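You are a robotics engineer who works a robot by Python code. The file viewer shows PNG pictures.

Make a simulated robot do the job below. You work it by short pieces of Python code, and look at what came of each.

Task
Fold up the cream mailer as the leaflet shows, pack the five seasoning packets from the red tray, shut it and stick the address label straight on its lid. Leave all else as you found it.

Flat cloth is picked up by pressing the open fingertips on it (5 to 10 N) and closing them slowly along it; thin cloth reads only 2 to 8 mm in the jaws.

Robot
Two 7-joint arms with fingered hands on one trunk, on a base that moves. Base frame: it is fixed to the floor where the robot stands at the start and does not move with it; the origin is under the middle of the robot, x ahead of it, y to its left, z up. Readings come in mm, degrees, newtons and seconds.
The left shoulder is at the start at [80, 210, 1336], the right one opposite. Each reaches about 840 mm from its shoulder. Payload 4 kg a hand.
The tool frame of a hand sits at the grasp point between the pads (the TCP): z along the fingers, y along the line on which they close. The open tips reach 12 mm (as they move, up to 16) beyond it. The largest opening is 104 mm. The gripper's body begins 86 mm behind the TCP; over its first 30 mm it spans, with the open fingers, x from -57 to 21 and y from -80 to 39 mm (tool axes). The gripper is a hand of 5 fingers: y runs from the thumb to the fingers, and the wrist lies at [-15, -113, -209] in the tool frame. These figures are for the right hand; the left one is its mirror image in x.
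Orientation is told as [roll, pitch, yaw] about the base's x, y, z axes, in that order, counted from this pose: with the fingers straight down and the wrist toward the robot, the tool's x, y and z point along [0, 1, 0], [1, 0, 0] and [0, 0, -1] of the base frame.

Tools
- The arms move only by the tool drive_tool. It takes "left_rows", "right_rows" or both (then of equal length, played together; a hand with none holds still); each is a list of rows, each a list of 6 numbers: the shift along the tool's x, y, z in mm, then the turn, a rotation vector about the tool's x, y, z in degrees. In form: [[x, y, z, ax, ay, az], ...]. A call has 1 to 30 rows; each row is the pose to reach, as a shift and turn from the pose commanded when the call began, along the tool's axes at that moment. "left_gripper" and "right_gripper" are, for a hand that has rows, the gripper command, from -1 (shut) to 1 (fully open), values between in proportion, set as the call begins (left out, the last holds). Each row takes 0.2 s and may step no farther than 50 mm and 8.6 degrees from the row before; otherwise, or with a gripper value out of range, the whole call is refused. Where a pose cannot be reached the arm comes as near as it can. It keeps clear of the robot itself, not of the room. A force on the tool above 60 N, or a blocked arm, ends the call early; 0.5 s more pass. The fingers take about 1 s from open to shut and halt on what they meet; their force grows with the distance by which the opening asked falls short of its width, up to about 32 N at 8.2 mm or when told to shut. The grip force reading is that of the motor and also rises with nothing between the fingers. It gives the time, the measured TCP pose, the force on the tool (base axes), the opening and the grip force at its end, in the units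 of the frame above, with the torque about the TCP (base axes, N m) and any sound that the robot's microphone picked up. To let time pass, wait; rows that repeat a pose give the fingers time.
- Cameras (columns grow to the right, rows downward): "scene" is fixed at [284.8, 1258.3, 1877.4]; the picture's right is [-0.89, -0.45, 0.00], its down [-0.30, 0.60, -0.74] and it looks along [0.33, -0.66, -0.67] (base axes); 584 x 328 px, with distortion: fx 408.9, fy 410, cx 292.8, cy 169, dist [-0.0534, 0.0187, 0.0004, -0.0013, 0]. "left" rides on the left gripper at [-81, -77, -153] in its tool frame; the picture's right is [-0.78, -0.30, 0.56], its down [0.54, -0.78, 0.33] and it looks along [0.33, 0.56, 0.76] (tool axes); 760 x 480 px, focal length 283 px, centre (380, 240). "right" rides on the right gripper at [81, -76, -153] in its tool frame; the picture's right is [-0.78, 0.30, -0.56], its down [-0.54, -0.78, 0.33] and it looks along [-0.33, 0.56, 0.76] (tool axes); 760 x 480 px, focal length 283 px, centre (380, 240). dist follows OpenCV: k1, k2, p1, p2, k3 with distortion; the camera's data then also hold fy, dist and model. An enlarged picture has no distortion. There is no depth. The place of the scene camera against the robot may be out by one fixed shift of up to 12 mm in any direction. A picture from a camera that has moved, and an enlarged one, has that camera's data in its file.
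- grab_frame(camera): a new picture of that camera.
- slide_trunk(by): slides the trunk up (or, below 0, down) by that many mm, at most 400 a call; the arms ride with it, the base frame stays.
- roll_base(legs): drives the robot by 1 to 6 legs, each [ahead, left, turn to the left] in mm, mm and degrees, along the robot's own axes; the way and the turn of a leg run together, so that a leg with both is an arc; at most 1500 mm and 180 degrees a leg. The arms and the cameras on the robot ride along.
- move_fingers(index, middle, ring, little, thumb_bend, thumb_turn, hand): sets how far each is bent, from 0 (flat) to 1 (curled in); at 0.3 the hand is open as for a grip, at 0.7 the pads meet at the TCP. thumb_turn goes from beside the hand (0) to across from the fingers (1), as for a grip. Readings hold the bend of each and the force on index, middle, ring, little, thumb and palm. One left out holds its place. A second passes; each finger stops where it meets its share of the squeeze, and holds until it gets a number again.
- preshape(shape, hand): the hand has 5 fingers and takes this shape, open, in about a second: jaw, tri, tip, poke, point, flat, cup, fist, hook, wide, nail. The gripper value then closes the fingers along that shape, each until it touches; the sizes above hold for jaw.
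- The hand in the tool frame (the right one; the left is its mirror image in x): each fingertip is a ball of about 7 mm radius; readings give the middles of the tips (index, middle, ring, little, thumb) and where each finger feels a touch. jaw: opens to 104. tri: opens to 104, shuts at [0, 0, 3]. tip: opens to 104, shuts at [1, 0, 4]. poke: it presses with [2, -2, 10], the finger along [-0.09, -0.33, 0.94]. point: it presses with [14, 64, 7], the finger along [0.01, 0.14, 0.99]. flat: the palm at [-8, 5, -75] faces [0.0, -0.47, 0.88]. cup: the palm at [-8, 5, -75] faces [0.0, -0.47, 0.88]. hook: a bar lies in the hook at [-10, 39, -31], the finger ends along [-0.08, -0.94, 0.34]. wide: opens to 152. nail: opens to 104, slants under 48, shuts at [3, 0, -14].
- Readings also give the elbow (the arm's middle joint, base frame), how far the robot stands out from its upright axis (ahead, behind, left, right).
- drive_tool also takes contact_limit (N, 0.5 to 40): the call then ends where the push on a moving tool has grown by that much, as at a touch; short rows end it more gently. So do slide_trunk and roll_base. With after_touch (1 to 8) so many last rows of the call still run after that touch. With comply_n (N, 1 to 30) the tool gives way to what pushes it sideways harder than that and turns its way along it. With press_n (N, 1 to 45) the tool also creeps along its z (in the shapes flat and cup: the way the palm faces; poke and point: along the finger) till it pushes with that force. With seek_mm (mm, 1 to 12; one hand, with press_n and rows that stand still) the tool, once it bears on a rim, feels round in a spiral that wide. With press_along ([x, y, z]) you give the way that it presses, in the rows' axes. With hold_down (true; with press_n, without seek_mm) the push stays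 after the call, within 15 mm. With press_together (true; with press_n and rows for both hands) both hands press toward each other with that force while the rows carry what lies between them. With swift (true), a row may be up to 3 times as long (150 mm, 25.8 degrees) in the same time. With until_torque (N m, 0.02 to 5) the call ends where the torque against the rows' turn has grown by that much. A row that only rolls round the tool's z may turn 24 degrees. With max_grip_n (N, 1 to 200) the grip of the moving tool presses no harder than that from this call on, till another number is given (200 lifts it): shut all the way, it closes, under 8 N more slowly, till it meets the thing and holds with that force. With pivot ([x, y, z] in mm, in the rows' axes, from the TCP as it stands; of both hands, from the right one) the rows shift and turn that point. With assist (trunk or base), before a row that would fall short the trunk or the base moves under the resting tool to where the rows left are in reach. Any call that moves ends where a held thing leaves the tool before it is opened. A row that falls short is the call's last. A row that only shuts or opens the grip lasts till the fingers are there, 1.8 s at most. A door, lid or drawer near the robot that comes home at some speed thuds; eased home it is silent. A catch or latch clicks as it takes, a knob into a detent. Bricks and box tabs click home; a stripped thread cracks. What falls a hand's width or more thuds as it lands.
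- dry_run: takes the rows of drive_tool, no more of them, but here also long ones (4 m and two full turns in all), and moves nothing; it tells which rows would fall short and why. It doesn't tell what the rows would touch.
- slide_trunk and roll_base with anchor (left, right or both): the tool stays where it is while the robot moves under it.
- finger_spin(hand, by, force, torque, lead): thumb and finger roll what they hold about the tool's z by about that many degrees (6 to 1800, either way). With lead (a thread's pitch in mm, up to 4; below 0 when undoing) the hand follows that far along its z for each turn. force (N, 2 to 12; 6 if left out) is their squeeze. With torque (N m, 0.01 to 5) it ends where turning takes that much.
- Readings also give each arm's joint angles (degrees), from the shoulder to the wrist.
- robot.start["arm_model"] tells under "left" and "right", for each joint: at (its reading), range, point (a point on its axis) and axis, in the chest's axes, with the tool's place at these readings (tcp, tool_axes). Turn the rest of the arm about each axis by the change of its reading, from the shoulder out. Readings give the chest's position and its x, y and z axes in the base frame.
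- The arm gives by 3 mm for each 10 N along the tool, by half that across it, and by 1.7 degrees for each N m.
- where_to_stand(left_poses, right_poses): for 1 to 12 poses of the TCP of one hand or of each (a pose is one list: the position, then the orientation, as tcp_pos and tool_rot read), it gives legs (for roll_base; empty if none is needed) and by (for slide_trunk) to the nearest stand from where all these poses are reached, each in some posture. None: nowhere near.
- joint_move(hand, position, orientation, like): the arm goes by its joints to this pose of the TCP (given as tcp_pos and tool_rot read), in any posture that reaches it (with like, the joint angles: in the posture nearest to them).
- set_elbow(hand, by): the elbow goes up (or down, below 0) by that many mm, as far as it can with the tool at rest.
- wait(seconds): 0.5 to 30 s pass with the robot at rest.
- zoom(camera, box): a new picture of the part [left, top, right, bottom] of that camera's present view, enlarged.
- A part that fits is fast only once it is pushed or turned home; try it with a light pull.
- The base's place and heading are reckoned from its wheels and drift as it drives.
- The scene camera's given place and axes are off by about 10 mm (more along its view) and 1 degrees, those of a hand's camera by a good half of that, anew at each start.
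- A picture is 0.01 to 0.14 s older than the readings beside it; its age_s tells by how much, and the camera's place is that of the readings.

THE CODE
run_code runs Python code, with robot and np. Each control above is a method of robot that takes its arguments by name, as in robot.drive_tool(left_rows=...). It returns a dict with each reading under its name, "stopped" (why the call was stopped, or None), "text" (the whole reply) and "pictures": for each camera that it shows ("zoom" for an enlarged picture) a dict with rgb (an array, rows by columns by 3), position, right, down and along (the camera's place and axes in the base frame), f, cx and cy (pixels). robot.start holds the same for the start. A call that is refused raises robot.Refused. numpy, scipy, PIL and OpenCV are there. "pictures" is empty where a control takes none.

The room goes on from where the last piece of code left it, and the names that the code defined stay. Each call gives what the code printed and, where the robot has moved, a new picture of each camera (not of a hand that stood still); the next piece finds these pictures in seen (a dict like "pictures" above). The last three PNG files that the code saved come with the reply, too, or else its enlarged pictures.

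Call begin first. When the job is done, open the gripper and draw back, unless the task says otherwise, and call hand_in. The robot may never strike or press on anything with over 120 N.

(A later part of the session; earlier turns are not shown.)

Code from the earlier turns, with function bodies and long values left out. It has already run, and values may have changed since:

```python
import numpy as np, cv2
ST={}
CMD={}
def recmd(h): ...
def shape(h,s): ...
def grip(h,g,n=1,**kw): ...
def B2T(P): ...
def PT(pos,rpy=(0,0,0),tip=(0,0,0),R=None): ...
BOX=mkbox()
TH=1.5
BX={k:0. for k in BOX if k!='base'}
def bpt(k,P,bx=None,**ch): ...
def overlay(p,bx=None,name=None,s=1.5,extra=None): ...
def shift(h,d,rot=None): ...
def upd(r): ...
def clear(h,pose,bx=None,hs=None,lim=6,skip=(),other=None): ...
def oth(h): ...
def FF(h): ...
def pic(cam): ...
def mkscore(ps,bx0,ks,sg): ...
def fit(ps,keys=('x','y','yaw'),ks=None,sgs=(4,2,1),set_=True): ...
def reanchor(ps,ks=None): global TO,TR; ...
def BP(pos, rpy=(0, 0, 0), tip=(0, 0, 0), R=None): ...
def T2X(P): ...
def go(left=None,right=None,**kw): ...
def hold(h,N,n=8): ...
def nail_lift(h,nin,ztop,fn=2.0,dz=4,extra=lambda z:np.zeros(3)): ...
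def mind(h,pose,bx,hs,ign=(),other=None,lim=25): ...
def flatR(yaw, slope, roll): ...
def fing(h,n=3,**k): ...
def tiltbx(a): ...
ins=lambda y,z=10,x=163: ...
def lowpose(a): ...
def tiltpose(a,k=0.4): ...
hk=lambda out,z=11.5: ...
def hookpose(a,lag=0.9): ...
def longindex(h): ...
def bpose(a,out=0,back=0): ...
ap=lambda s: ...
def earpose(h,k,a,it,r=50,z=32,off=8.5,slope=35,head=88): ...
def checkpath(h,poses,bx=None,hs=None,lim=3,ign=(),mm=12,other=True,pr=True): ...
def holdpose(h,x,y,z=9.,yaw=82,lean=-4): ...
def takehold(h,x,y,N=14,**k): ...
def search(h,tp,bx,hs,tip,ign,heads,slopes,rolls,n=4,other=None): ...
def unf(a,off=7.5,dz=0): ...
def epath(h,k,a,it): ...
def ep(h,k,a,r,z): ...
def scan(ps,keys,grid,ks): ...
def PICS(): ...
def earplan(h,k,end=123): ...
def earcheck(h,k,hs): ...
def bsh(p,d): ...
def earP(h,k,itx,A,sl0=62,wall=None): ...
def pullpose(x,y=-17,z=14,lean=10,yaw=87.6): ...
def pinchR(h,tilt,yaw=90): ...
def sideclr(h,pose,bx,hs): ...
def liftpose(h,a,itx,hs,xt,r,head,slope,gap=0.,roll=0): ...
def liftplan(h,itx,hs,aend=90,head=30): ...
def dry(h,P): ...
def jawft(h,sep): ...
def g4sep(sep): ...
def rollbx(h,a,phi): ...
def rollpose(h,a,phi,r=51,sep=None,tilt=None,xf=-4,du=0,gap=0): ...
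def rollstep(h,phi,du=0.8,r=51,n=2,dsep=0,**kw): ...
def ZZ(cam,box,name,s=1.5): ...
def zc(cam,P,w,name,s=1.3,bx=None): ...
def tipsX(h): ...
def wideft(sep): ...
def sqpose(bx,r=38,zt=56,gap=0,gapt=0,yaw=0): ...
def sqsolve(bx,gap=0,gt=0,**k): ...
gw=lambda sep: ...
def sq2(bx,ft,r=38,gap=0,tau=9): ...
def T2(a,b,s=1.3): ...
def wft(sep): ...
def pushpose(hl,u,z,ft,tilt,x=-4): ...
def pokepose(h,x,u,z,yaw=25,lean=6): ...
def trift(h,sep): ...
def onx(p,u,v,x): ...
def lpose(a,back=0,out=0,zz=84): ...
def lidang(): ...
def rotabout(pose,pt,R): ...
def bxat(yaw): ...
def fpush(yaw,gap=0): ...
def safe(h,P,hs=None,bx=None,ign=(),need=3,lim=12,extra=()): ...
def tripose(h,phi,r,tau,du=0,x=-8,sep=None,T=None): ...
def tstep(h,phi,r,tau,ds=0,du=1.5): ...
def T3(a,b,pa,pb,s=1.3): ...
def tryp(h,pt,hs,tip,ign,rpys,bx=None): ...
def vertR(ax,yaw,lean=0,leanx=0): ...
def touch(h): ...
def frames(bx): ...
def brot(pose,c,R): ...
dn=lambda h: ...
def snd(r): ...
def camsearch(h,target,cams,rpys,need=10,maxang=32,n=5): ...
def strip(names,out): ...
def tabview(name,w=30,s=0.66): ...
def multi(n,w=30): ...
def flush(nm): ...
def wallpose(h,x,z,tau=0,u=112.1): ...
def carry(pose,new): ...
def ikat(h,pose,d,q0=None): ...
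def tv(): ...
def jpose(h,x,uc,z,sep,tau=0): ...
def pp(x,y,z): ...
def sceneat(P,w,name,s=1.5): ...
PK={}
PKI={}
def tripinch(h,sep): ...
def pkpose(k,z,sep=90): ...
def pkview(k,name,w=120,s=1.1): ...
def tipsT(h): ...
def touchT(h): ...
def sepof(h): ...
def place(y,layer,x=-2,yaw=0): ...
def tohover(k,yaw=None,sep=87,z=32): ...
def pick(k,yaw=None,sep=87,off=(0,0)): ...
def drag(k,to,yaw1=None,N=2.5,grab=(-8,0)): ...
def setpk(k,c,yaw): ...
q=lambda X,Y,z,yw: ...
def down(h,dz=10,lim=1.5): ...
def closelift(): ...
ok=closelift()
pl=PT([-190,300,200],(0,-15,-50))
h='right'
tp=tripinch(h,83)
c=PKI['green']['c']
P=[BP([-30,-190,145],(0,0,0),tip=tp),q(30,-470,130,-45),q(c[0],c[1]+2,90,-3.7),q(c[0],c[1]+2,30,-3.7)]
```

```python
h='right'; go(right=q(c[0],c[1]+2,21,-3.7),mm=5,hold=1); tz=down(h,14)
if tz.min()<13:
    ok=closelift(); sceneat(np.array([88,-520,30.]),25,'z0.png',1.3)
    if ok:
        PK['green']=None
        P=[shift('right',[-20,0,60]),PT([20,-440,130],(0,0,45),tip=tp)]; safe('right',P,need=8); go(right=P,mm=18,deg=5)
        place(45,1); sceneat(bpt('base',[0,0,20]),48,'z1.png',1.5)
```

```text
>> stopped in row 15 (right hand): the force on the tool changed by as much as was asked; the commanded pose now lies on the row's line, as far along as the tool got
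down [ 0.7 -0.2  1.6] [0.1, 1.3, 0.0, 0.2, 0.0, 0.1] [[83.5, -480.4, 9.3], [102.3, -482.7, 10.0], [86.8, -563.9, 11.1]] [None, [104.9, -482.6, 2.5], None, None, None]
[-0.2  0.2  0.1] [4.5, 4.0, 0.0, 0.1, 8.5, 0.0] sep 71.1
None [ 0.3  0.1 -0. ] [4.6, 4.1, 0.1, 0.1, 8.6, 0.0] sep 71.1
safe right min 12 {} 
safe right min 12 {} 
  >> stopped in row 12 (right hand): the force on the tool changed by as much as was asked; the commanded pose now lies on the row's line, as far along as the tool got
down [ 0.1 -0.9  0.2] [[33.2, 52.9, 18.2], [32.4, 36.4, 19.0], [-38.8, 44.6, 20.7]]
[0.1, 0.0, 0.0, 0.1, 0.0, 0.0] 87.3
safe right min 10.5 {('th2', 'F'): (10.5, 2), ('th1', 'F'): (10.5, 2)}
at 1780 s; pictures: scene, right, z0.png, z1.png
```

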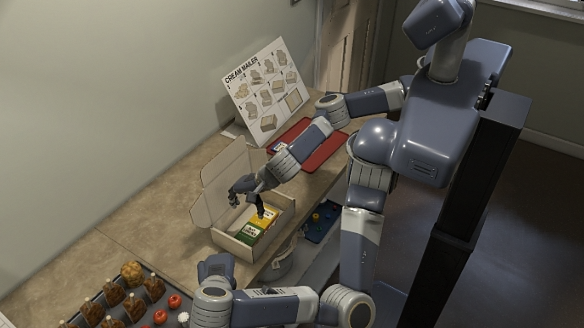

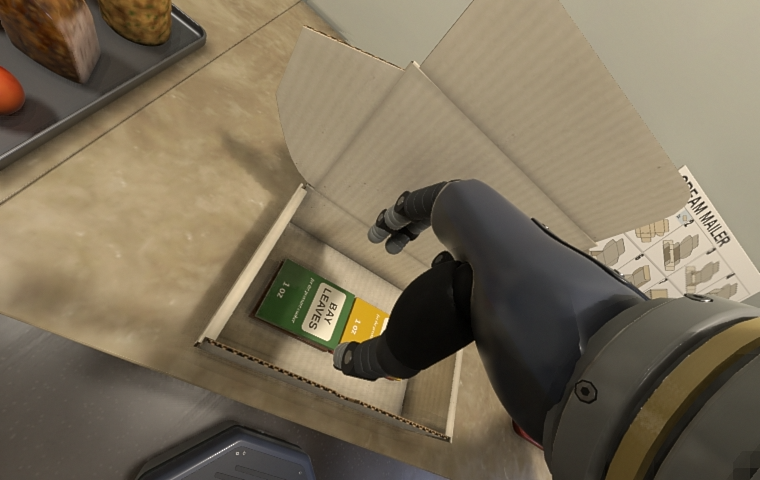

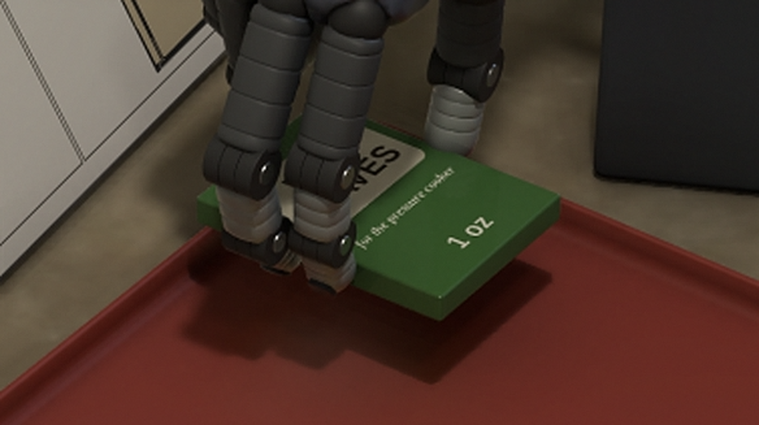

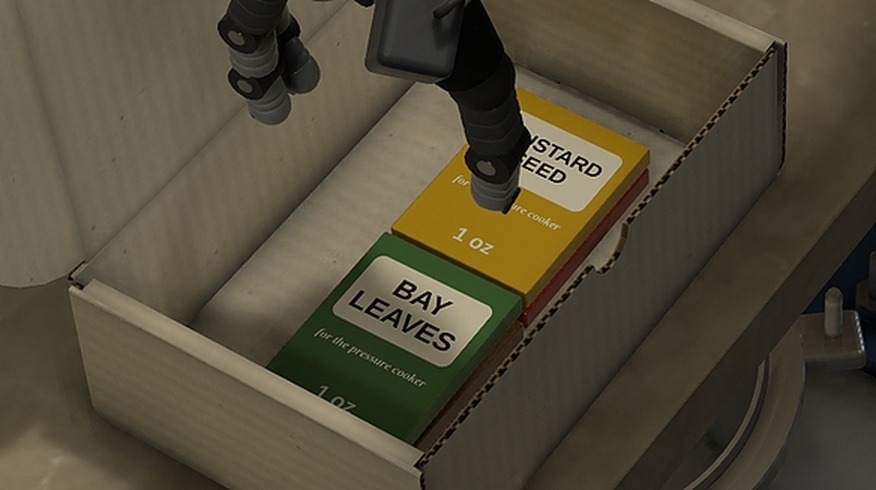

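```python
h='right'; print(sepof(h)); tp=tripinch(h,87); c=PKI['blue']['c']
P=[BP([-30,-190,145],(0,0,0),tip=tp),q(30,-370,130,-45),q(c[0]-2,c[1]-7.5,90,-2),q(c[0]-2,c[1]-7.5,29,-2)]; safe(h,P,need=4,extra=[q(c[0],c[1]-12,9,-2)]); go(right=P,mm=25,deg=7,hold=2)
print(tipsT(h)[[0,1,4]].round(1).tolist()); zz=pkview('blue','z0.png'); sceneat(np.array([90,-350,20.]),25,'z2.png',1.5)
```

```text
87.6
safe right min 5.2 {('md2', 'tray'): (5.2, 63), ('ix2', 'tray'): (5.2, 63), ('th2', 'tray'): (6.3, 63)} 
[[83.4, -327.3, 29.4], [100.6, -327.2, 29.3], [90.0, -414.8, 30.8]]
at 1787 s; pictures: scene, right, z0.png, z2.png
```

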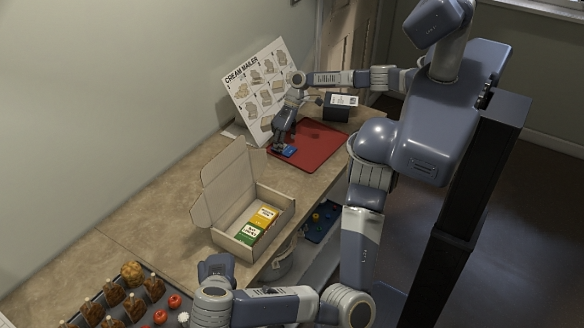

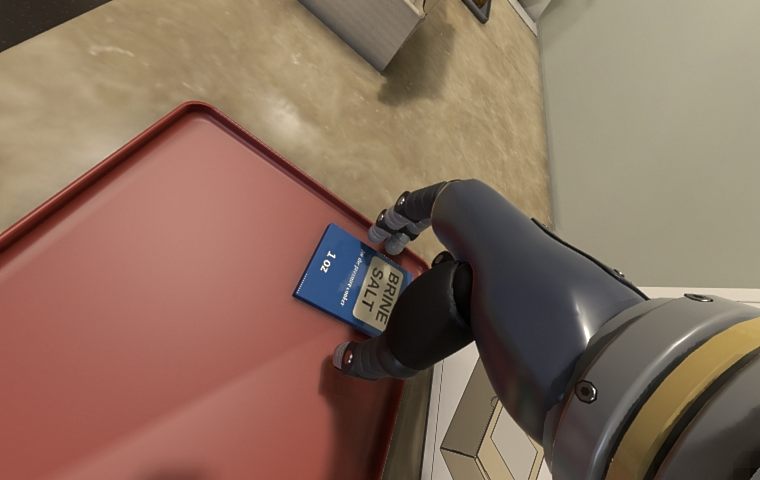

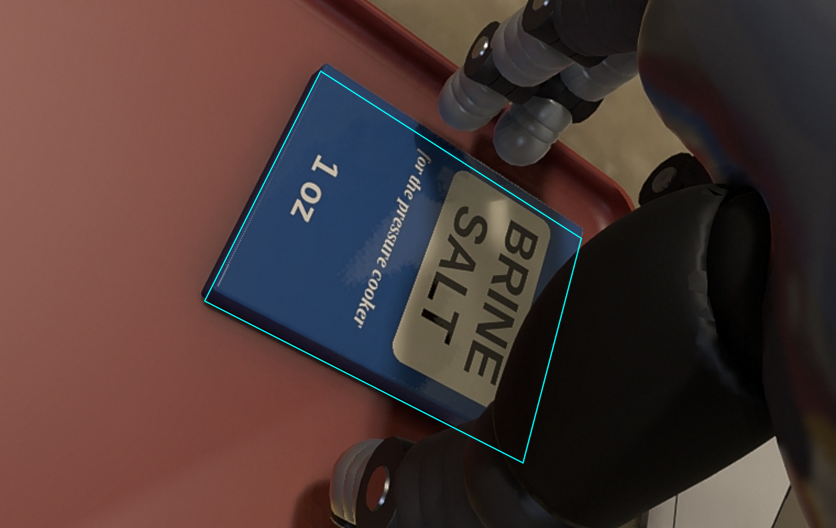

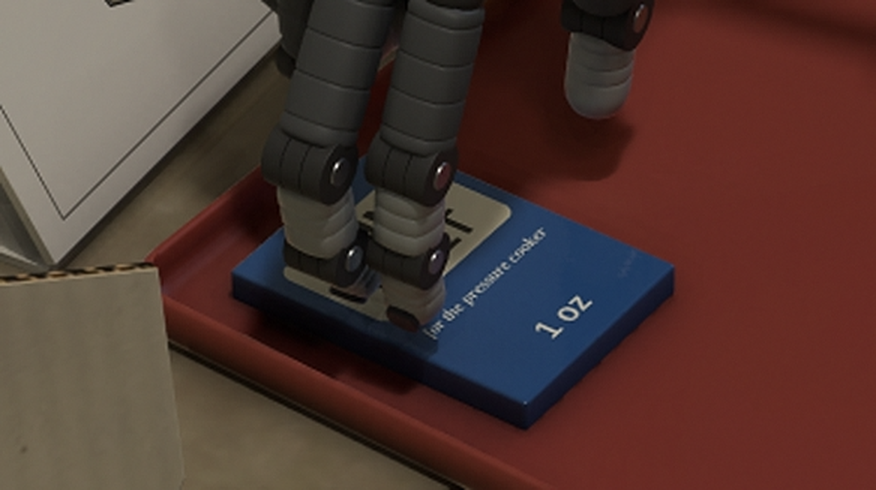

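```python
h='right'; go(right=shift(h,[0,3.3,-7]),mm=3,hold=1); tz=down(h,14)
for dy in(-2.5,-2.5,-2.5):
    if tz.min()<12.3: break
    go(right=shift(h,[0,dy,0.2]),mm=1,hold=1); tz=down(h)
sceneat(np.array([90,-350,20.]),25,'z2.png',1.3)
if tz.min()<12.3:
    go(right=shift(h,[0,-2,0.3]),mm=1,hold=1)
    ok=closelift(); sceneat(np.array([90,-360,30.]),25,'z0.png',1.3)
    if ok:
        PK['blue']=None
        P=[shift('right',[-20,0,60]),PT([20,-360,130],(0,0,45),tip=tp)]; safe('right',P,need=8); go(right=P,mm=18,deg=5)
        place(1,2); sceneat(bpt('base',[0,0,20]),48,'z1.png',1.5)
```

```text
>> stopped in row 11 (right hand): the force on the tool changed by as much as was asked; the commanded pose now lies on the row's line, as far along as the tool got
down [-0.3  0.2  0.9] [0.0, 0.1, 0.0, 0.1, 0.0, 0.0] [[84.0, -324.8, 16.2], [102.4, -324.8, 16.6], [90.6, -412.4, 17.6]] []
  >> stopped in row 11 (right hand): the force on the tool changed by as much as was asked; the commanded pose now lies on the row's line, as far along as the tool got
down [-0.5  0.5  1.2] [0.0, 0.1, 0.0, 0.1, 0.1, 0.0] [[84.5, -327.2, 10.5], [102.0, -327.1, 10.6], [91.1, -414.8, 11.8]] []
[-0.1 -0.   0. ] [4.1, 5.2, 0.0, 0.1, 9.1, 0.1] sep 72.8
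None [-0.   0.  -0.4] [4.0, 5.5, 0.0, 0.0, 9.4, 0.0] sep 72.1
safe right min 12 {} 
safe right min 12 {} 
  >> stopped in row 11 (right hand): the force on the tool changed by as much as was asked; the commanded pose now lies on the row's line, as far along as the tool got
down [ 0.3 -0.9  1.5] [[33.1, 8.9, 28.7], [31.6, -8.0, 27.9], [-39.9, 0.9, 30.0]]
[0.1, 0.0, 0.0, 0.0, 0.0, 0.0] 86.4
safe right min 10.3 {('th2', 'F'): (10.3, 1), ('th1', 'F'): (10.3, 1)}
at 1816 s; pictures: scene, right, z2.png, z0.png, z1.png
```

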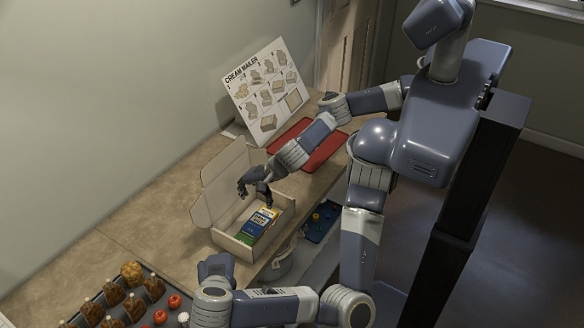

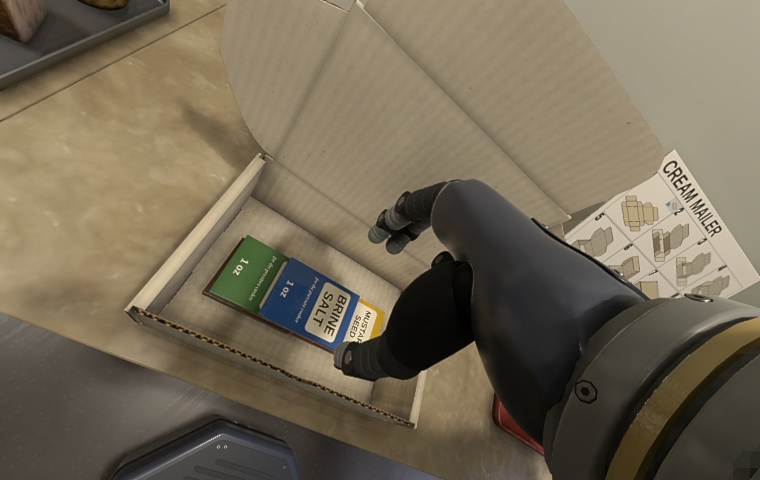

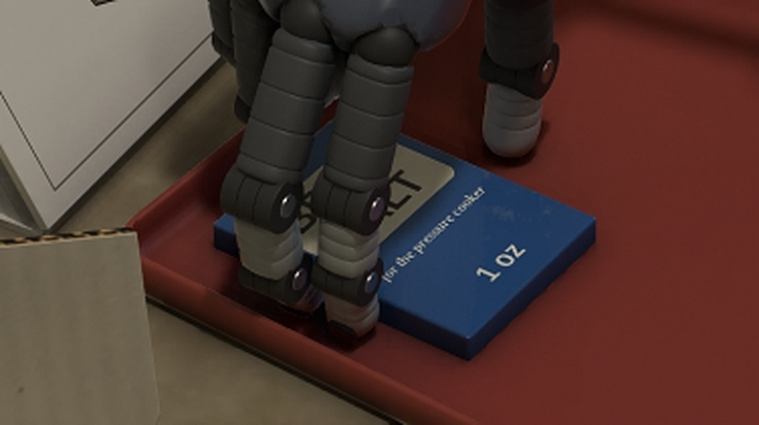

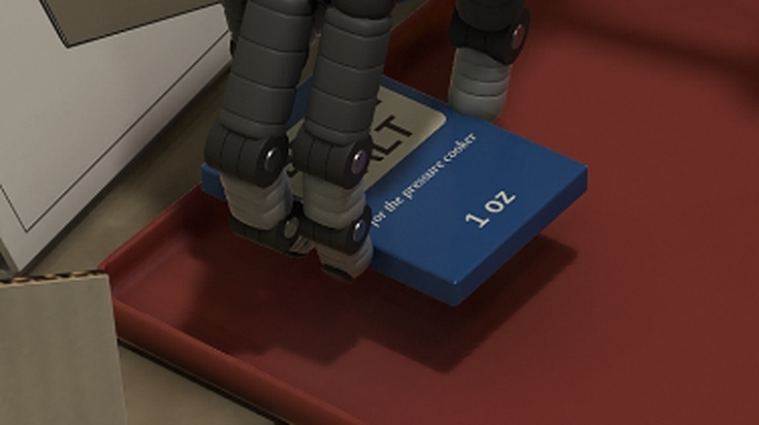

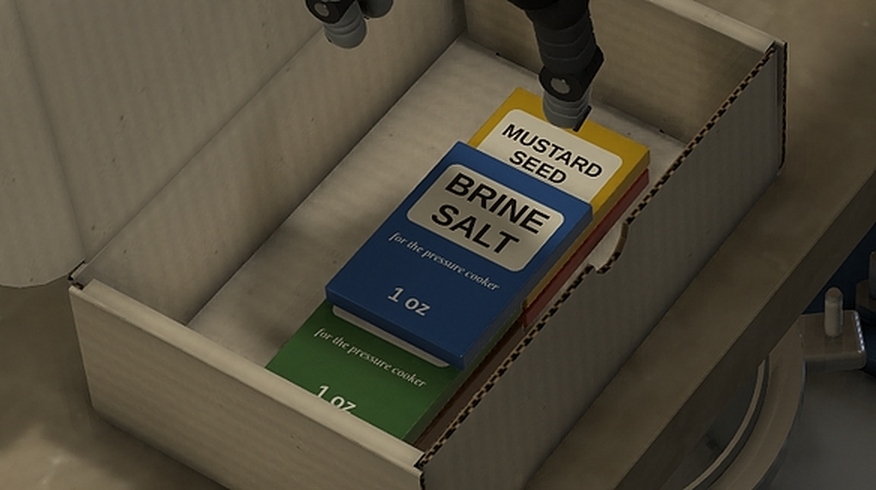

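```python
for k in('lid','DR','tuck','F','B'): print(k,BOX[k][:3],np.round(np.array(BOX[k][3],float),1).tolist())
ps=PICS(); bx=fit(ps,('x','y','yaw','F','B','lid','DL','DR','tuck'))
```

```text
lid ('B', (145, 0), (0, -1)) [[145.0, -103.5], [289.7, -103.5], [289.7, 103.5], [145.0, 103.5]]
DR ('lid', (0, -103.5), (-1, 0)) [[147.0, -103.5], [149.0, -116.0], [160.0, -131.0], [183.0, -151.0], [208.0, -166.0], [261.0, -166.0], [283.0, -103.5]]
tuck ('lid', (289.7, 0), (0, -1)) [[289.7, -99.5], [337.0, -99.5], [350.0, -94.0], [355.0, -81.0], [355.0, 81.0], [350.0, 94.0], [337.0, 99.5], [289.7, 99.5]]
F ('base', (-74, 0), (0, 1)) [[-74.0, -112.5], [-145.0, -112.5], [-145.0, -10.0], [-135.0, 0.0], [-145.0, 10.0], [-145.0, 112.5], [-74.0, 112.5]]
B ('base', (74, 0), (0, -1)) [[74.0, -111.5], [145.0, -111.5], [145.0, 111.5], [74.0, 111.5]]
fit {'x': -41.7, 'y': 12.8, 'yaw': 1.2, 'F': 87.3, 'B': 87.4, 'lid': -1.6, 'DL': -3.5, 'DR': 23.7, 'tuck': 3.4} score 0.46 n 1058
at 1816 s; pictures: 1997_zoom.png
```

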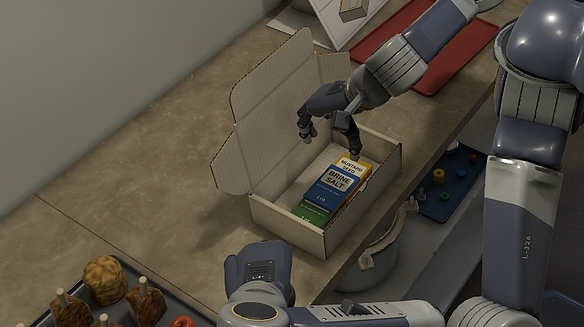

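```python
BX['F']=91
TI={'right':np.array([12.,98.2,-25.8]),'left':np.array([-12.,98.2,-25.8])}
def dpose(h,th,r,s=62,gap=0,yaw=90,bx=None):
    sg=1 if h=='left' else -1; K='DL' if sg>0 else 'DR'
    f=T2X(bpt(K,[145+s,sg*(103.5+r),-(TH/2+8.25+gap)],bx,**{K:th}))
    return BP(f,(0,0,-sg*yaw),tip=TI[h])
def fhold(h,y,z=9.,yaw=0,sep=98,x=-2):
    ft=jawft(h,sep); return BP([x,y,z],(0,0,yaw),tip=(ft[0]+ft[4])/2)
def tpose(th,r=45,pitch=None,y=0,h='right',**ch):
    f=T2X(bpt('tuck',[289.7+r,y,-TH/2],tuck=th,**ch)); return BP(f,(0,-th if pitch is None else pitch,0),tip=(0,0,3))
def vpose(al,th,a=45,r=45,y=-10,pitch=None,h='right',gl=0,gt=0,B=None):
    B=BX['B'] if B is None else B; ch=dict(B=B,lid=180-al-B,tuck=th)
    f=T2X(bpt('lid',[289.7-a,y,-(TH/2+8.25+gl)],**ch)); t=T2X(bpt('tuck',[289.7+r,y,-(TH/2+8.25+gt)],**ch)); d=f-t; sep=np.linalg.norm(d)
    pt=-np.degrees(np.arctan2(d[2],d[0])); ft=jawft(h,sep)
    return BP(f,(0,pt+1,0),tip=(ft[0]+ft[1])/2),sep,pt,dict(BX,**ch)
seqs={'Lhold':('left',[fhold('left',25),fhold('left',25,120)]),'Rpush':('right',[dpose('right',t,r) for t,r in((15,54),(90,44),(118,52))]),
'Rhold':('right',[fhold('right',-25),fhold('right',-25,120)]),'Lpush':('left',[dpose('left',t,r,yaw=100) for t,r in((-10,54),(90,44),(118,52))]),
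'tuck':('right',[tpose(t,pitch=-p,y=-20) for t,p in((0,10),(45,50),(100,85))]),
'close':('right',[vpose(a,t)[0] for a,t in((60,70),(40,90),(26,108),(10,100))]),
'brace':('left',[BP([84,0,55],(0,0,-90))])}
for a,t in((80,70),(60,70),(40,90),(26,108),(10,100)): print(a,t,np.round(vpose(a,t)[1:3]))
c0=B2T(np.array(ST['chest position'])); print(c0)
for tgt in([-520,-10,0],[-570,-10,0],[-520,40,0],[-570,40,0],[-570,10,60],[-620,10,0]):
    d=[tgt[0]-c0[0],tgt[1]-c0[1],tgt[2]]
    print(tgt,{k:[round(m) if e<1 else -round(e) for q_,e,m in[ikat(h,p,d) for p in P]] for k,(h,P) in seqs.items()})
```

```text
80 70 [83. 45.]
60 70 [83. 25.]
40 90 [75. -5.]
26 108 [ 66. -28.]
10 100 [ 70. -40.]
[-466.4 -195.7  426.4]
[-520, -10, 0] {'Lhold': [41, 19], 'Rpush': [26, 30, 32], 'Rhold': [40, 20], 'Lpush': [11, 24, 26], 'tuck': [19, 40, 39], 'close': [27, 16, 39, 44], 'brace': [41]}
[-570, -10, 0] {'Lhold': [43, 24], 'Rpush': [14, 28, 30], 'Rhold': [43, 25], 'Lpush': [-26, 21, 23], 'tuck': [26, 48, 16], 'close': [21, 21, 45, 52], 'brace': [25]}
[-520, 40, 0] {'Lhold': [38, 18], 'Rpush': [23, 28, 29], 'Rhold': [42, 21], 'Lpush': [21, 27, 29], 'tuck': [20, 34, 46], 'close': [27, 18, 32, 19], 'brace': [44]}
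[-570, 40, 0] {'Lhold': [41, 23], 'Rpush': [-3, 25, 27], 'Rhold': [45, 26], 'Lpush': [-18, 24, 26], 'tuck': [27, 43, 19], 'close': [22, 22, 39, 45], 'brace': [19]}
[-570, 10, 60] {'Lhold': [53, 34], 'Rpush': [-6, 30, 32], 'Rhold': [54, 35], 'Lpush': [-31, 22, 28], 'tuck': [32, 52, 11], 'close': [22, 32, 51, 52], 'brace': [5]}
[-620, 10, 0] {'Lhold': [47, 30], 'Rpush': [-28, 8, 18], 'Rhold': [48, 32], 'Lpush': [-54, -10, -4], 'tuck': [34, 56, 64], 'close': [21, 27, 51, 56], 'brace': [-17]}
at 1816 s; pictures: none, as the robot has not moved
```

```python
h='right'; P=[shift(h,[-30,0,50]),PT([-120,-420,220],(0,0,45))]; safe(h,P,need=8); go(right=P,mm=25)
r=upd(robot.roll_base(legs=[[-50,215,0]])); print(r['stopped'],[l for l in r['text'].split('\n') if not l.startswith(('left','right','time','chest','stands','trunk'))])
upd(robot.wait(seconds=.5)); recmd('left'); recmd('right')
h='left'; P=[PT([-170,200,220],(0,-10,-30))]; safe(h,P,need=10); go(left=P,mm=28,hold=1)
shape(h,'jaw'); grip(h,1,2,max_grip_n=200); grip(h,g4sep(98),2); print(ST['left_fingertips'])
h='right'; shape(h,'jaw'); grip(h,1,3,max_grip_n=200); tipR,hsR=longindex(h); TI['right']=tipR
ps=PICS(); reanchor(ps); bx=fit(ps,('F','B','lid','DL','DR','tuck'))
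h='left'; P=[fhold(h,25,140,x=-12),fhold(h,25,90),fhold(h,25,15)]; safe(h,P,need=3,ign=[('*','base'),('*','table')],lim=20)
```

```text
safe right min 12 {} 
None ['robot x, y, heading: [291.6, 629.8, -5.5]']
safe left min 12 {} 
[[-6.5, 48.2, 4.2], [11.1, 49.1, 4.0], [27.4, 49.8, 1.5], [42.1, 48.7, -15.8], [1.2, -50.5, 3.0]]
fing 4 [[12.2, 97.2, -24.5], [-8.4, -3.6, -46.7], [-24.2, -7.0, -55.2], [-36.7, -7.3, -61.7], [6.3, -3.1, -40.1]]
fit {'x': -41.2, 'y': 13.0, 'yaw': 1.3} score 0.45 n 1176
TO [810.2 565.6 861.7] yaw -5.322102866525752
fit {'F': 91.8, 'B': 86.4, 'lid': 0.3, 'DL': 0.9, 'DR': 25.1, 'tuck': 1.5} score 0.46 n 1183
safe left min 7.9 {('th2', 'F'): (7.9, 32), ('th1', 'F'): (7.9, 32), ('th0', 'F'): (11.4, 35), ('md2', 'B'): (11.6, 35), ('md1', 'B'): (11.6, 35)}
at 1840 s; pictures: scene, right, left, 2018_zoom.png
```

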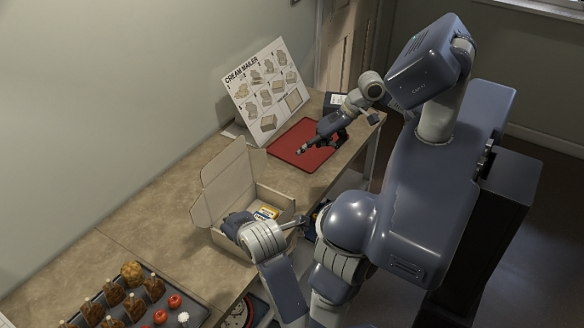

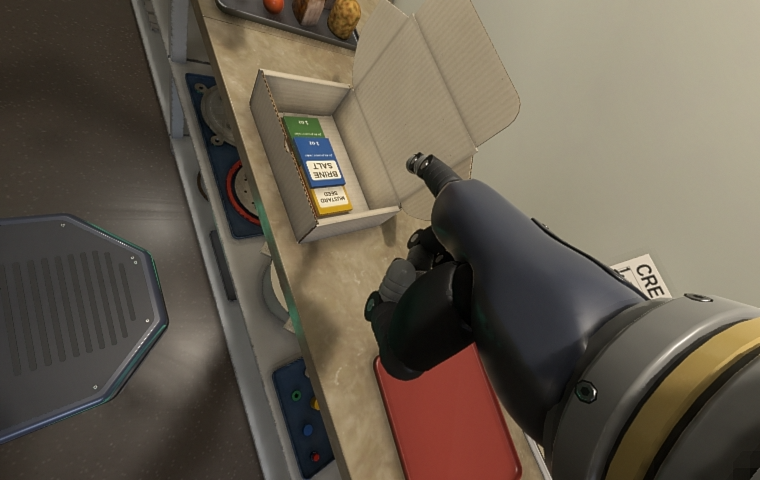

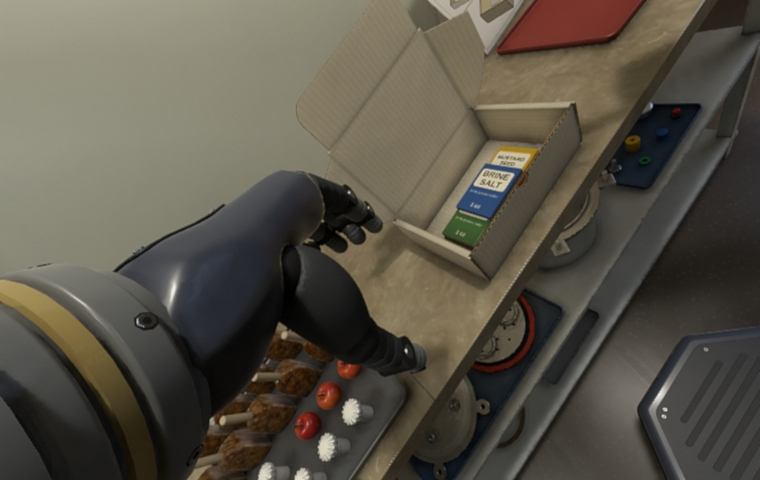

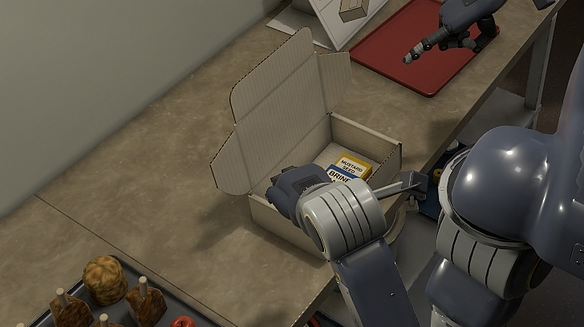

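```python
def floorhold(h,y,N=18):
    P=[fhold(h,y,140,x=-12),fhold(h,y,90,x=-3),fhold(h,y,16,x=-3)]; safe(h,P,need=3,ign=[('*','base'),('*','table')],lim=20)
    r=go(**{h:P},mm=14,hold=1); print(r['stopped'],FF(h),ST[h+'_finger forces'])
    go(**{h:[CMD[h]]*10},press_n=N); go(**{h:CMD[h]},hold=2); print('hold',h,FF(h),ST[h+'_finger forces'],tipsX(h)[[0,1,4]].round(1).tolist())
floorhold('left',25)
h='right'; p0=dpose(h,BX['DR'],52,gap=10)
P=[bsh(p0,[-60,-70,30]),bsh(p0,[10,-50,0]),p0]; safe(h,P,hsR,need=5,lim=20); go(right=P,mm=20,hold=2); f0=FF(h)
for t,r_ in((25,53),(50,48),(70,45),(90,44),(105,47),(118,52)):
    c=clear(h,dpose(h,t,r_),dict(BX,DR=t),hsR,lim=12,other=oth(h)); print(t,{k:v for k,v in c.items()})
print(FF('left'),tipsX(h)[0].round(1))
```

```text
safe left min 6.9 {('th2', 'F'): (6.9, 32), ('th1', 'F'): (6.9, 32), ('th0', 'F'): (10.5, 35), ('md2', 'B'): (12.6, 35), ('md1', 'B'): (12.6, 35)} 
None [-0.3  0.6 -1. ] [0.1, 0.1, 0.0, 0.0, 0.1, 0.0]
  !off left [6.8 0.8]
hold left [-4.6  0.9 19. ] [0.0, 12.3, 0.0, 0.1, 6.4, 0.0] [[45.0, 21.2, 9.4], [46.3, 38.9, 9.1], [-53.0, 27.4, 9.2]]
safe right min 10.5 {('ix2', 'DR'): (10.5, 35), ('ix1', 'DR'): (16.8, 35)} 
25 {('ix2', 'DR'): 0.5, ('ix1', 'DR'): 7.4}
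50 {('ix2', 'DR'): 0.5}
70 {('ix2', 'DR'): 0.5}
90 {('ix2', 'DR'): 0.5}
105 {('ix2', 'DR'): 0.5}
118 {('ix2', 'DR'): 0.5}
[-2.2  1.1 18.8] [  77.2 -157.7  135. ]
at 1855 s; pictures: scene, right, left
```

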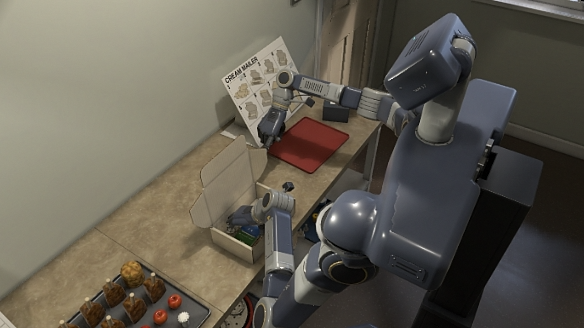

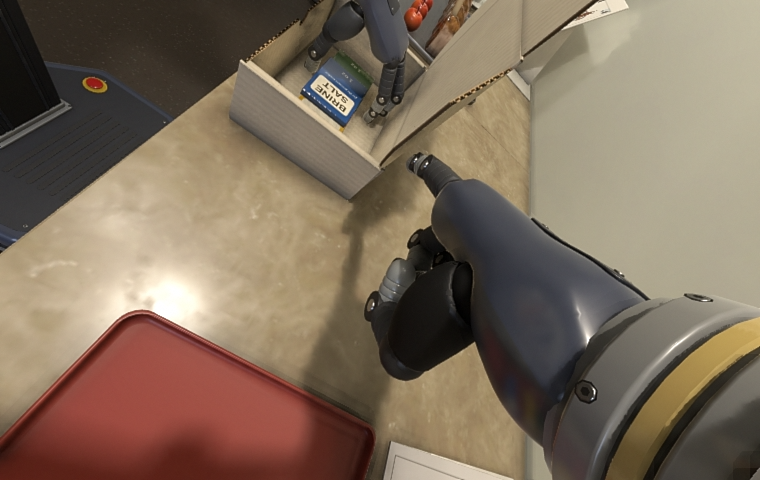

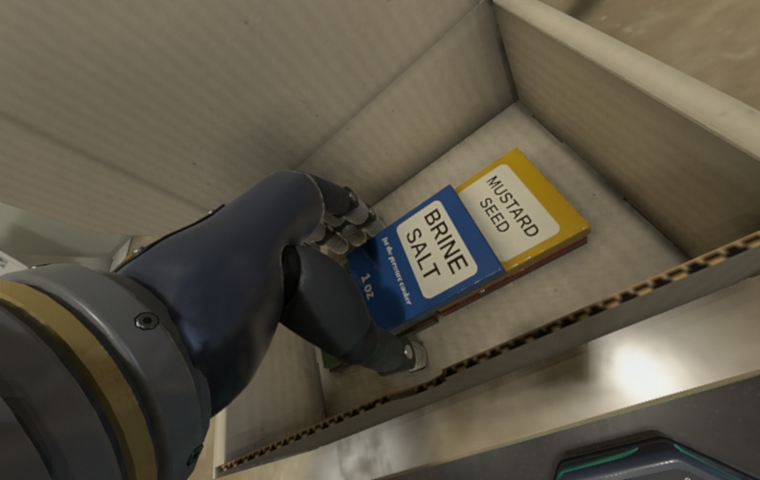

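```python
h='right'
def dsteps(h,L,yaw=90,lim=7):
    for t,r_ in L:
        r=go(**{h:dpose(h,t,r_,yaw=yaw)},mm=4,hold=1); print(t,r['stopped'],(FF(h)-f0).round(1),ST[h+'_finger forces'][:1],tipsX(h)[0].round(1),FF('left' if h=='right' else 'right'))
        if r['stopped'] or np.linalg.norm(FF(h)-f0)>lim: return False
    return True
dsteps(h,[(27,53),(40,51),(55,48),(70,46)])
ps=PICS(); BX['DR']=65; bx=fit(ps,('x','y','yaw','B','lid','DR'),set_=False); overlay(ps[0],bx,'z0.png',1.2); overlay(ps[1],bx,'z1.png',1.4)
```

```text
27 None [ 0.8 -0.3  1.6] [0.1] [  65.5 -155.2  136.2] [-1.9  0.2 18.1]
40 None [ 1.5 -0.3 -1.2] [1.7] [  57.6 -143.6  141.6] [-1.   1.1 18.9]
55 None [-0.3 -2.6 -0.7] [2.5] [  42.7 -134.   142. ] [ 0.2  0.8 18.3]
70 None [ 0.5 -1.2  0.2] [1.0] [  52.6 -128.9  132.8] [ 0.1 -0.7 16.8]
fit {'x': -43.5, 'y': 11.9, 'yaw': 0.7, 'B': 88.9, 'lid': 4.3, 'DR': 52.8} score 0.44 n 797
at 1862 s; pictures: scene, right, z0.png, z1.png
```

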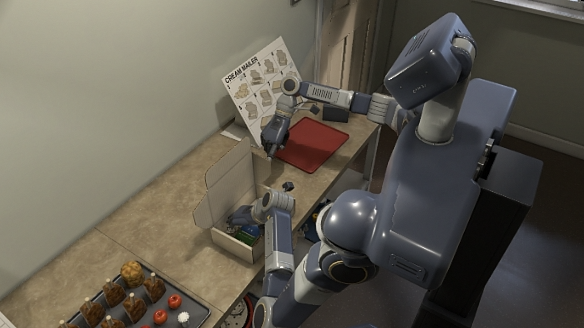

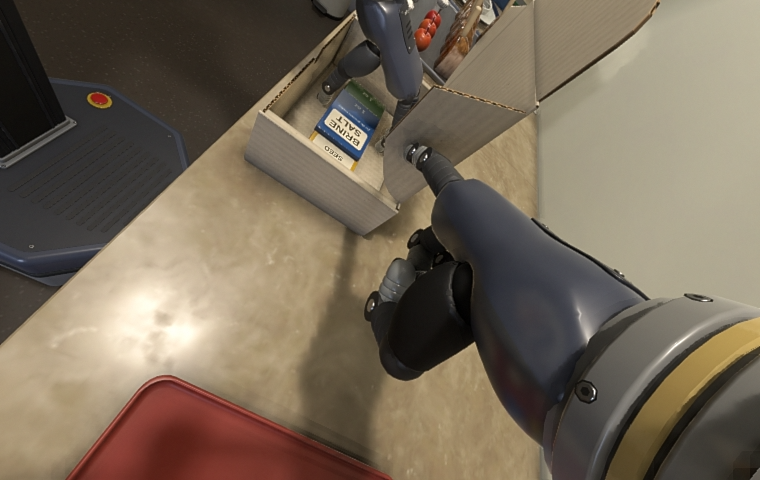

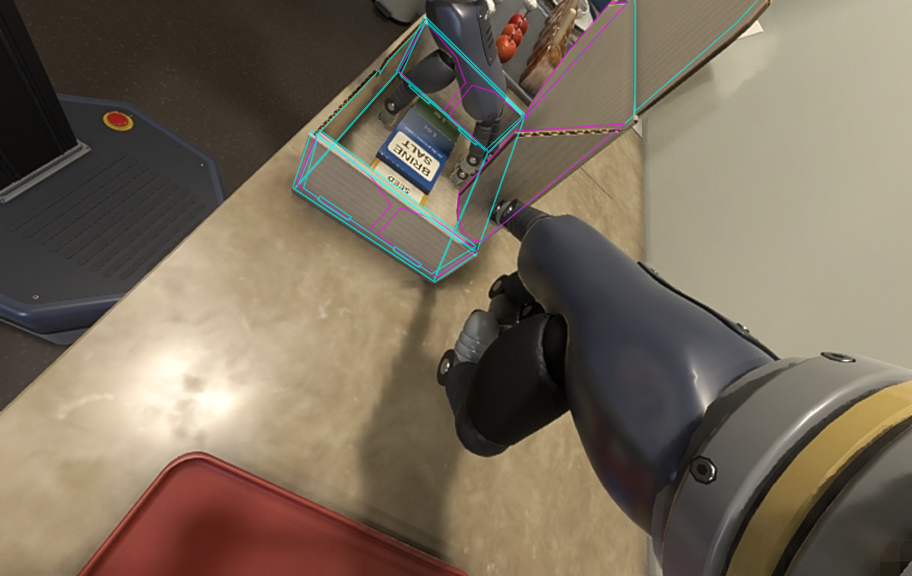

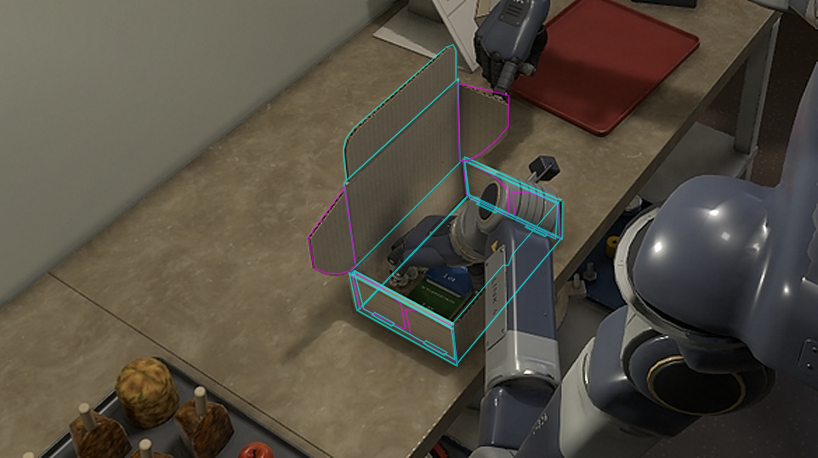

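```python
h='right'; print(ST['right_fingertips'][0],ST['right_bend'],tipR)
def dsteps(h,L,yaw=90,lim=7):
    for t,r_ in L:
        TI[h]=np.array(ST[h+'_fingertips'][0],float)
        r=go(**{h:dpose(h,t,r_,yaw=yaw)},mm=4,hold=1); print(t,r['stopped'],(FF(h)-f0).round(1),ST[h+'_finger forces'][:1],tipsX(h)[0].round(1),ST[h+'_fingertips'][0],FF('left' if h=='right' else 'right'))
        if r['stopped'] or np.linalg.norm(FF(h)-f0)>lim: return False
    return True
dsteps(h,[(68,45),(82,45),(95,46)])
ps=PICS(); BX['DR']=90; bx=fit(ps,('x','y','yaw','B','lid','DR'),set_=False); overlay(ps[0],bx,'z0.png',1.2)
```

```text
[0.9, 92.9, -20.7] [0.03, 0.93, 0.95, 0.96, 1.0, 1.0] [ 12.2  97.2 -24.5]
68 None [ 0.8 -1.2  0.3] [1.9] [  27.2 -124.3  143.4] [17.7, 96.7, -28.3] [-1.6  0.1 18.6]
82 None [ 0.9 -0.8  1. ] [1.6] [  46.9 -121.5  129.2] [8.7, 94.0, -21.7] [-0.3  0.2 18.3]
95 None [ 1.1 -2.2  0.2] [2.2] [  28.5 -111.   133.6] [16.0, 91.0, -18.4] [ 0.  -0.1 17.7]
fit {'x': -45.1, 'y': 14.4, 'yaw': 0.8, 'B': 84.5, 'lid': 5.9, 'DR': 99.8} score 0.40 n 827
at 1869 s; pictures: scene, right, z0.png
```

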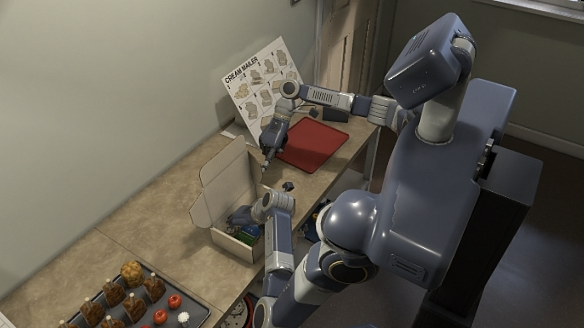

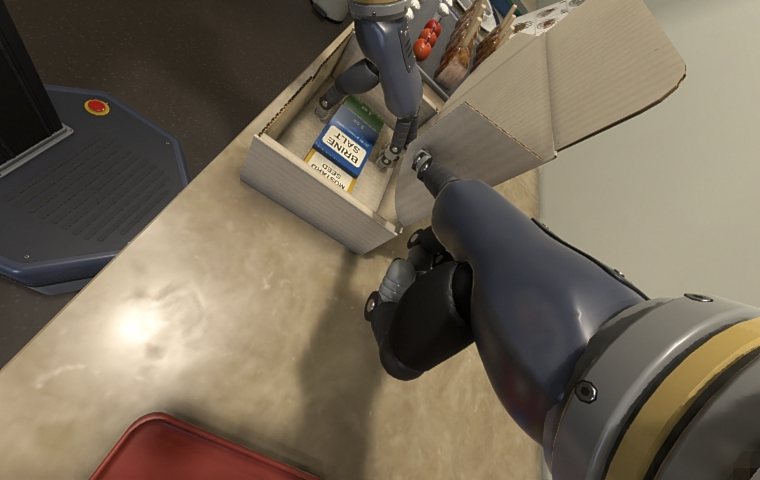

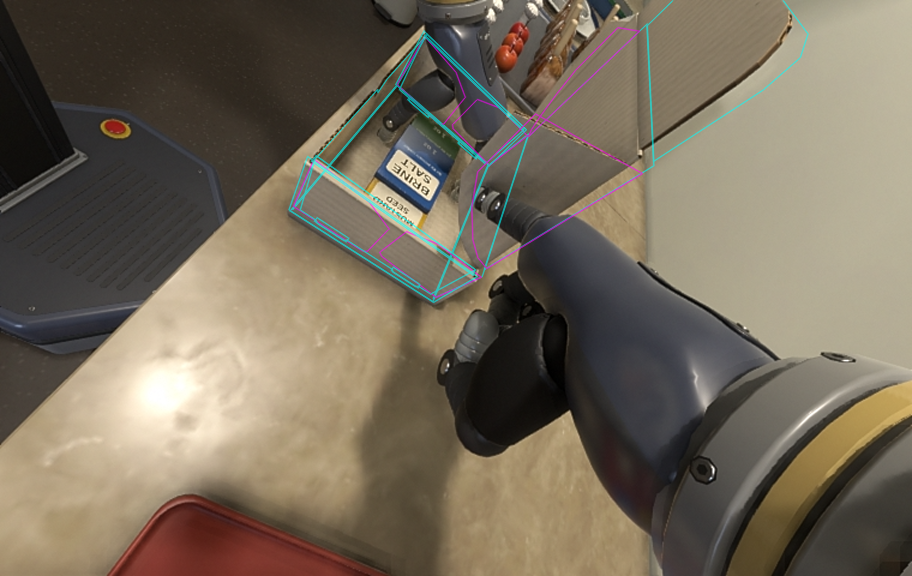

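```python
h='right'; TI[h]=np.array([12.,94.5,-22.])
def dsteps(h,L,yaw=90,lim=7):
    for t,r_ in L:
        r=go(**{h:dpose(h,t,r_,yaw=yaw)},mm=4,hold=1); print(t,r['stopped'],(FF(h)-f0).round(1),ST[h+'_finger forces'][:1],tipsX(h)[0].round(1),FF('left' if h=='right' else 'right'))
        if r['stopped'] or np.linalg.norm(FF(h)-f0)>lim: return False
    return True
dsteps(h,[(103,46),(112,48),(120,50)])
pF=pic('right'); sF=pic('scene')
dsteps(h,[(100,48),(80,48)]); go(right=bsh(CMD[h],[-15,-30,0]),mm=8,hold=2)
ps=PICS(); BX['DR']=88; bx=fit(ps,('x','y','yaw','B','lid','DR'),set_=False); overlay(ps[0],bx,'z0.png',1.2); overlay(ps[1],bx,'z1.png',1.4)
b2=dict(bx); sv=dict(BX); BX.update(bx); BX['DR']=118; b2=fit([pF,sF],('B','lid','DR'),set_=False); BX.update(sv); overlay(pF,b2,'z2.png',1.2)
```

```text
103 None [ 1.  -0.7  0.7] [1.4] [  39.7 -111.5  129.4] [ 0.6 -0.1 17.6]
112 None [-0.4 -0.4  0.1] [0.9] [ 24.4 -90.4 141. ] [ 0.6  0.6 17.1]
120 None [-0.7 -0.4 -0.4] [1.3] [ 24.  -90.1 134.5] [ 0.6  0.1 17. ]
100 None [-2.2 -0.6  2.6] [3.3] [ 27.4 -93.5 151.7] [ 1.5  0.6 17.5]
80 None [-1.   0.5  0.1] [0.5] [  39.9 -125.   131.1] [-0.2 -0.2 17.1]
fit {'x': -45.2, 'y': 13.6, 'yaw': 1.1, 'B': 85.5, 'lid': -3.6, 'DR': 88.2} score 0.44 n 874
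fit {'B': 87.3, 'lid': -15.4, 'DR': 128.0} score 0.39 n 634
at 1879 s; pictures: scene, right, z0.png, z1.png, z2.png
```

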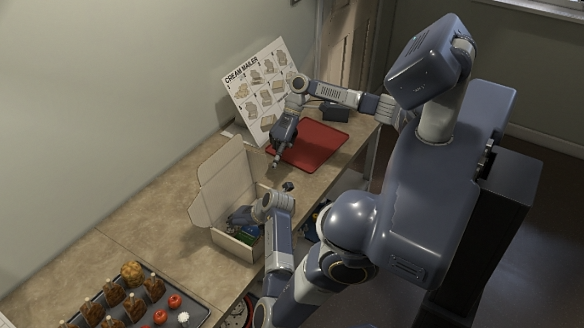

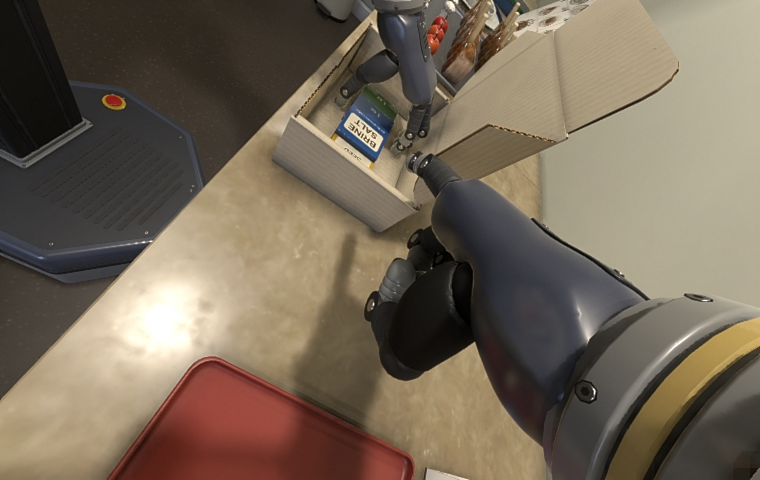

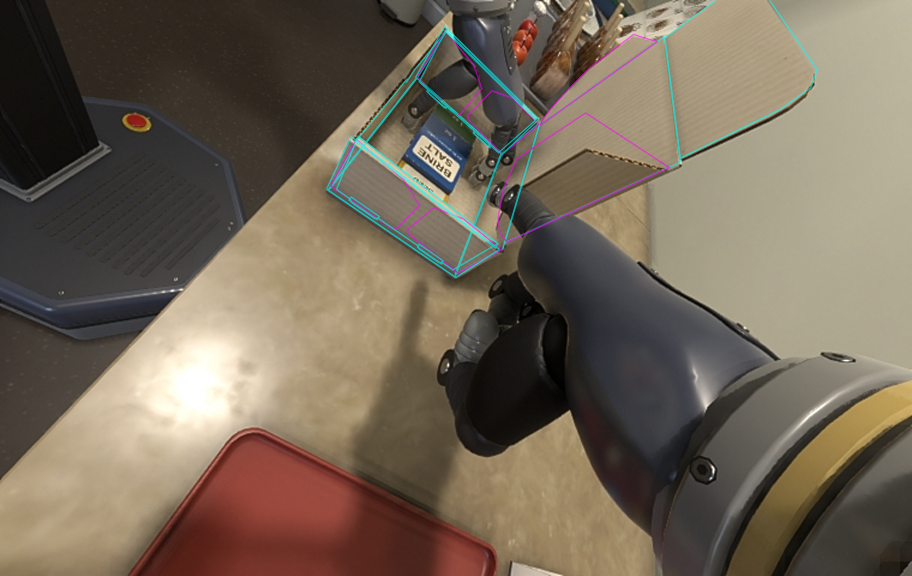

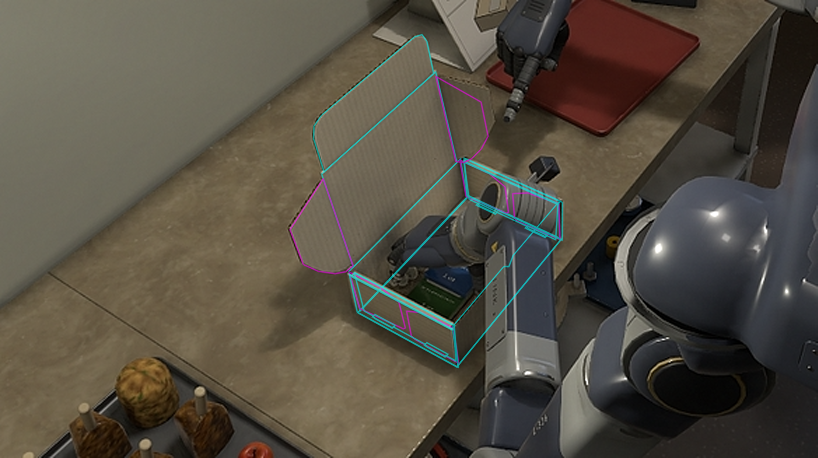

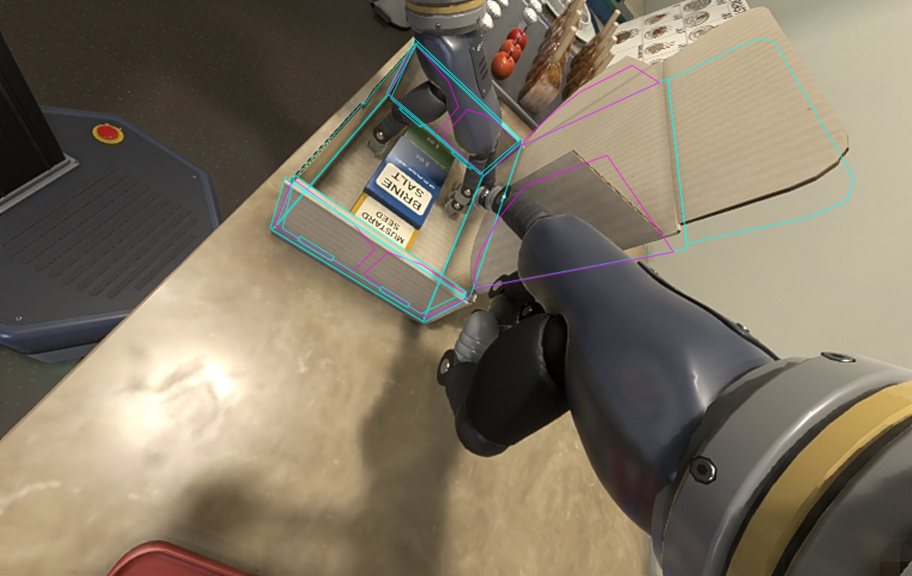

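```python
BX.update({k:bx[k] for k in('x','y','yaw','B','lid')}); 
def scan(ps,k,vals,bx=None):
    bx=dict(bx or BX); out=[]
    for v in vals:
        b=dict(bx,**{k:v}); f,n=mkscore(ps,b,[k],2); out.append((round(f(b),3),v))
    out.sort(reverse=True); return out[:4]
print(scan(ps,'DR',range(40,110,2))); print(scan(ps,'DL',range(-20,30,2)))
BX['DR']=scan(ps,'DR',range(40,110,2))[0][1]; bx=fit(ps,('x','y','yaw','B','lid','DR','DL','tuck'),sgs=(2,1)); overlay(ps[0],bx,'z0.png',1.2)
```

```text
[(0.396, 62), (0.353, 60), (0.342, 64), (0.254, 58)]
[(0.673, 0), (0.641, 2), (0.629, -2), (0.564, 4)]
fit {'x': -45.3, 'y': 14.0, 'yaw': 1.2, 'B': 85.5, 'lid': -3.8, 'DR': 62.2, 'DL': 0.1, 'tuck': 3.0} score 0.48 n 888
at 1879 s; pictures: z0.png
```

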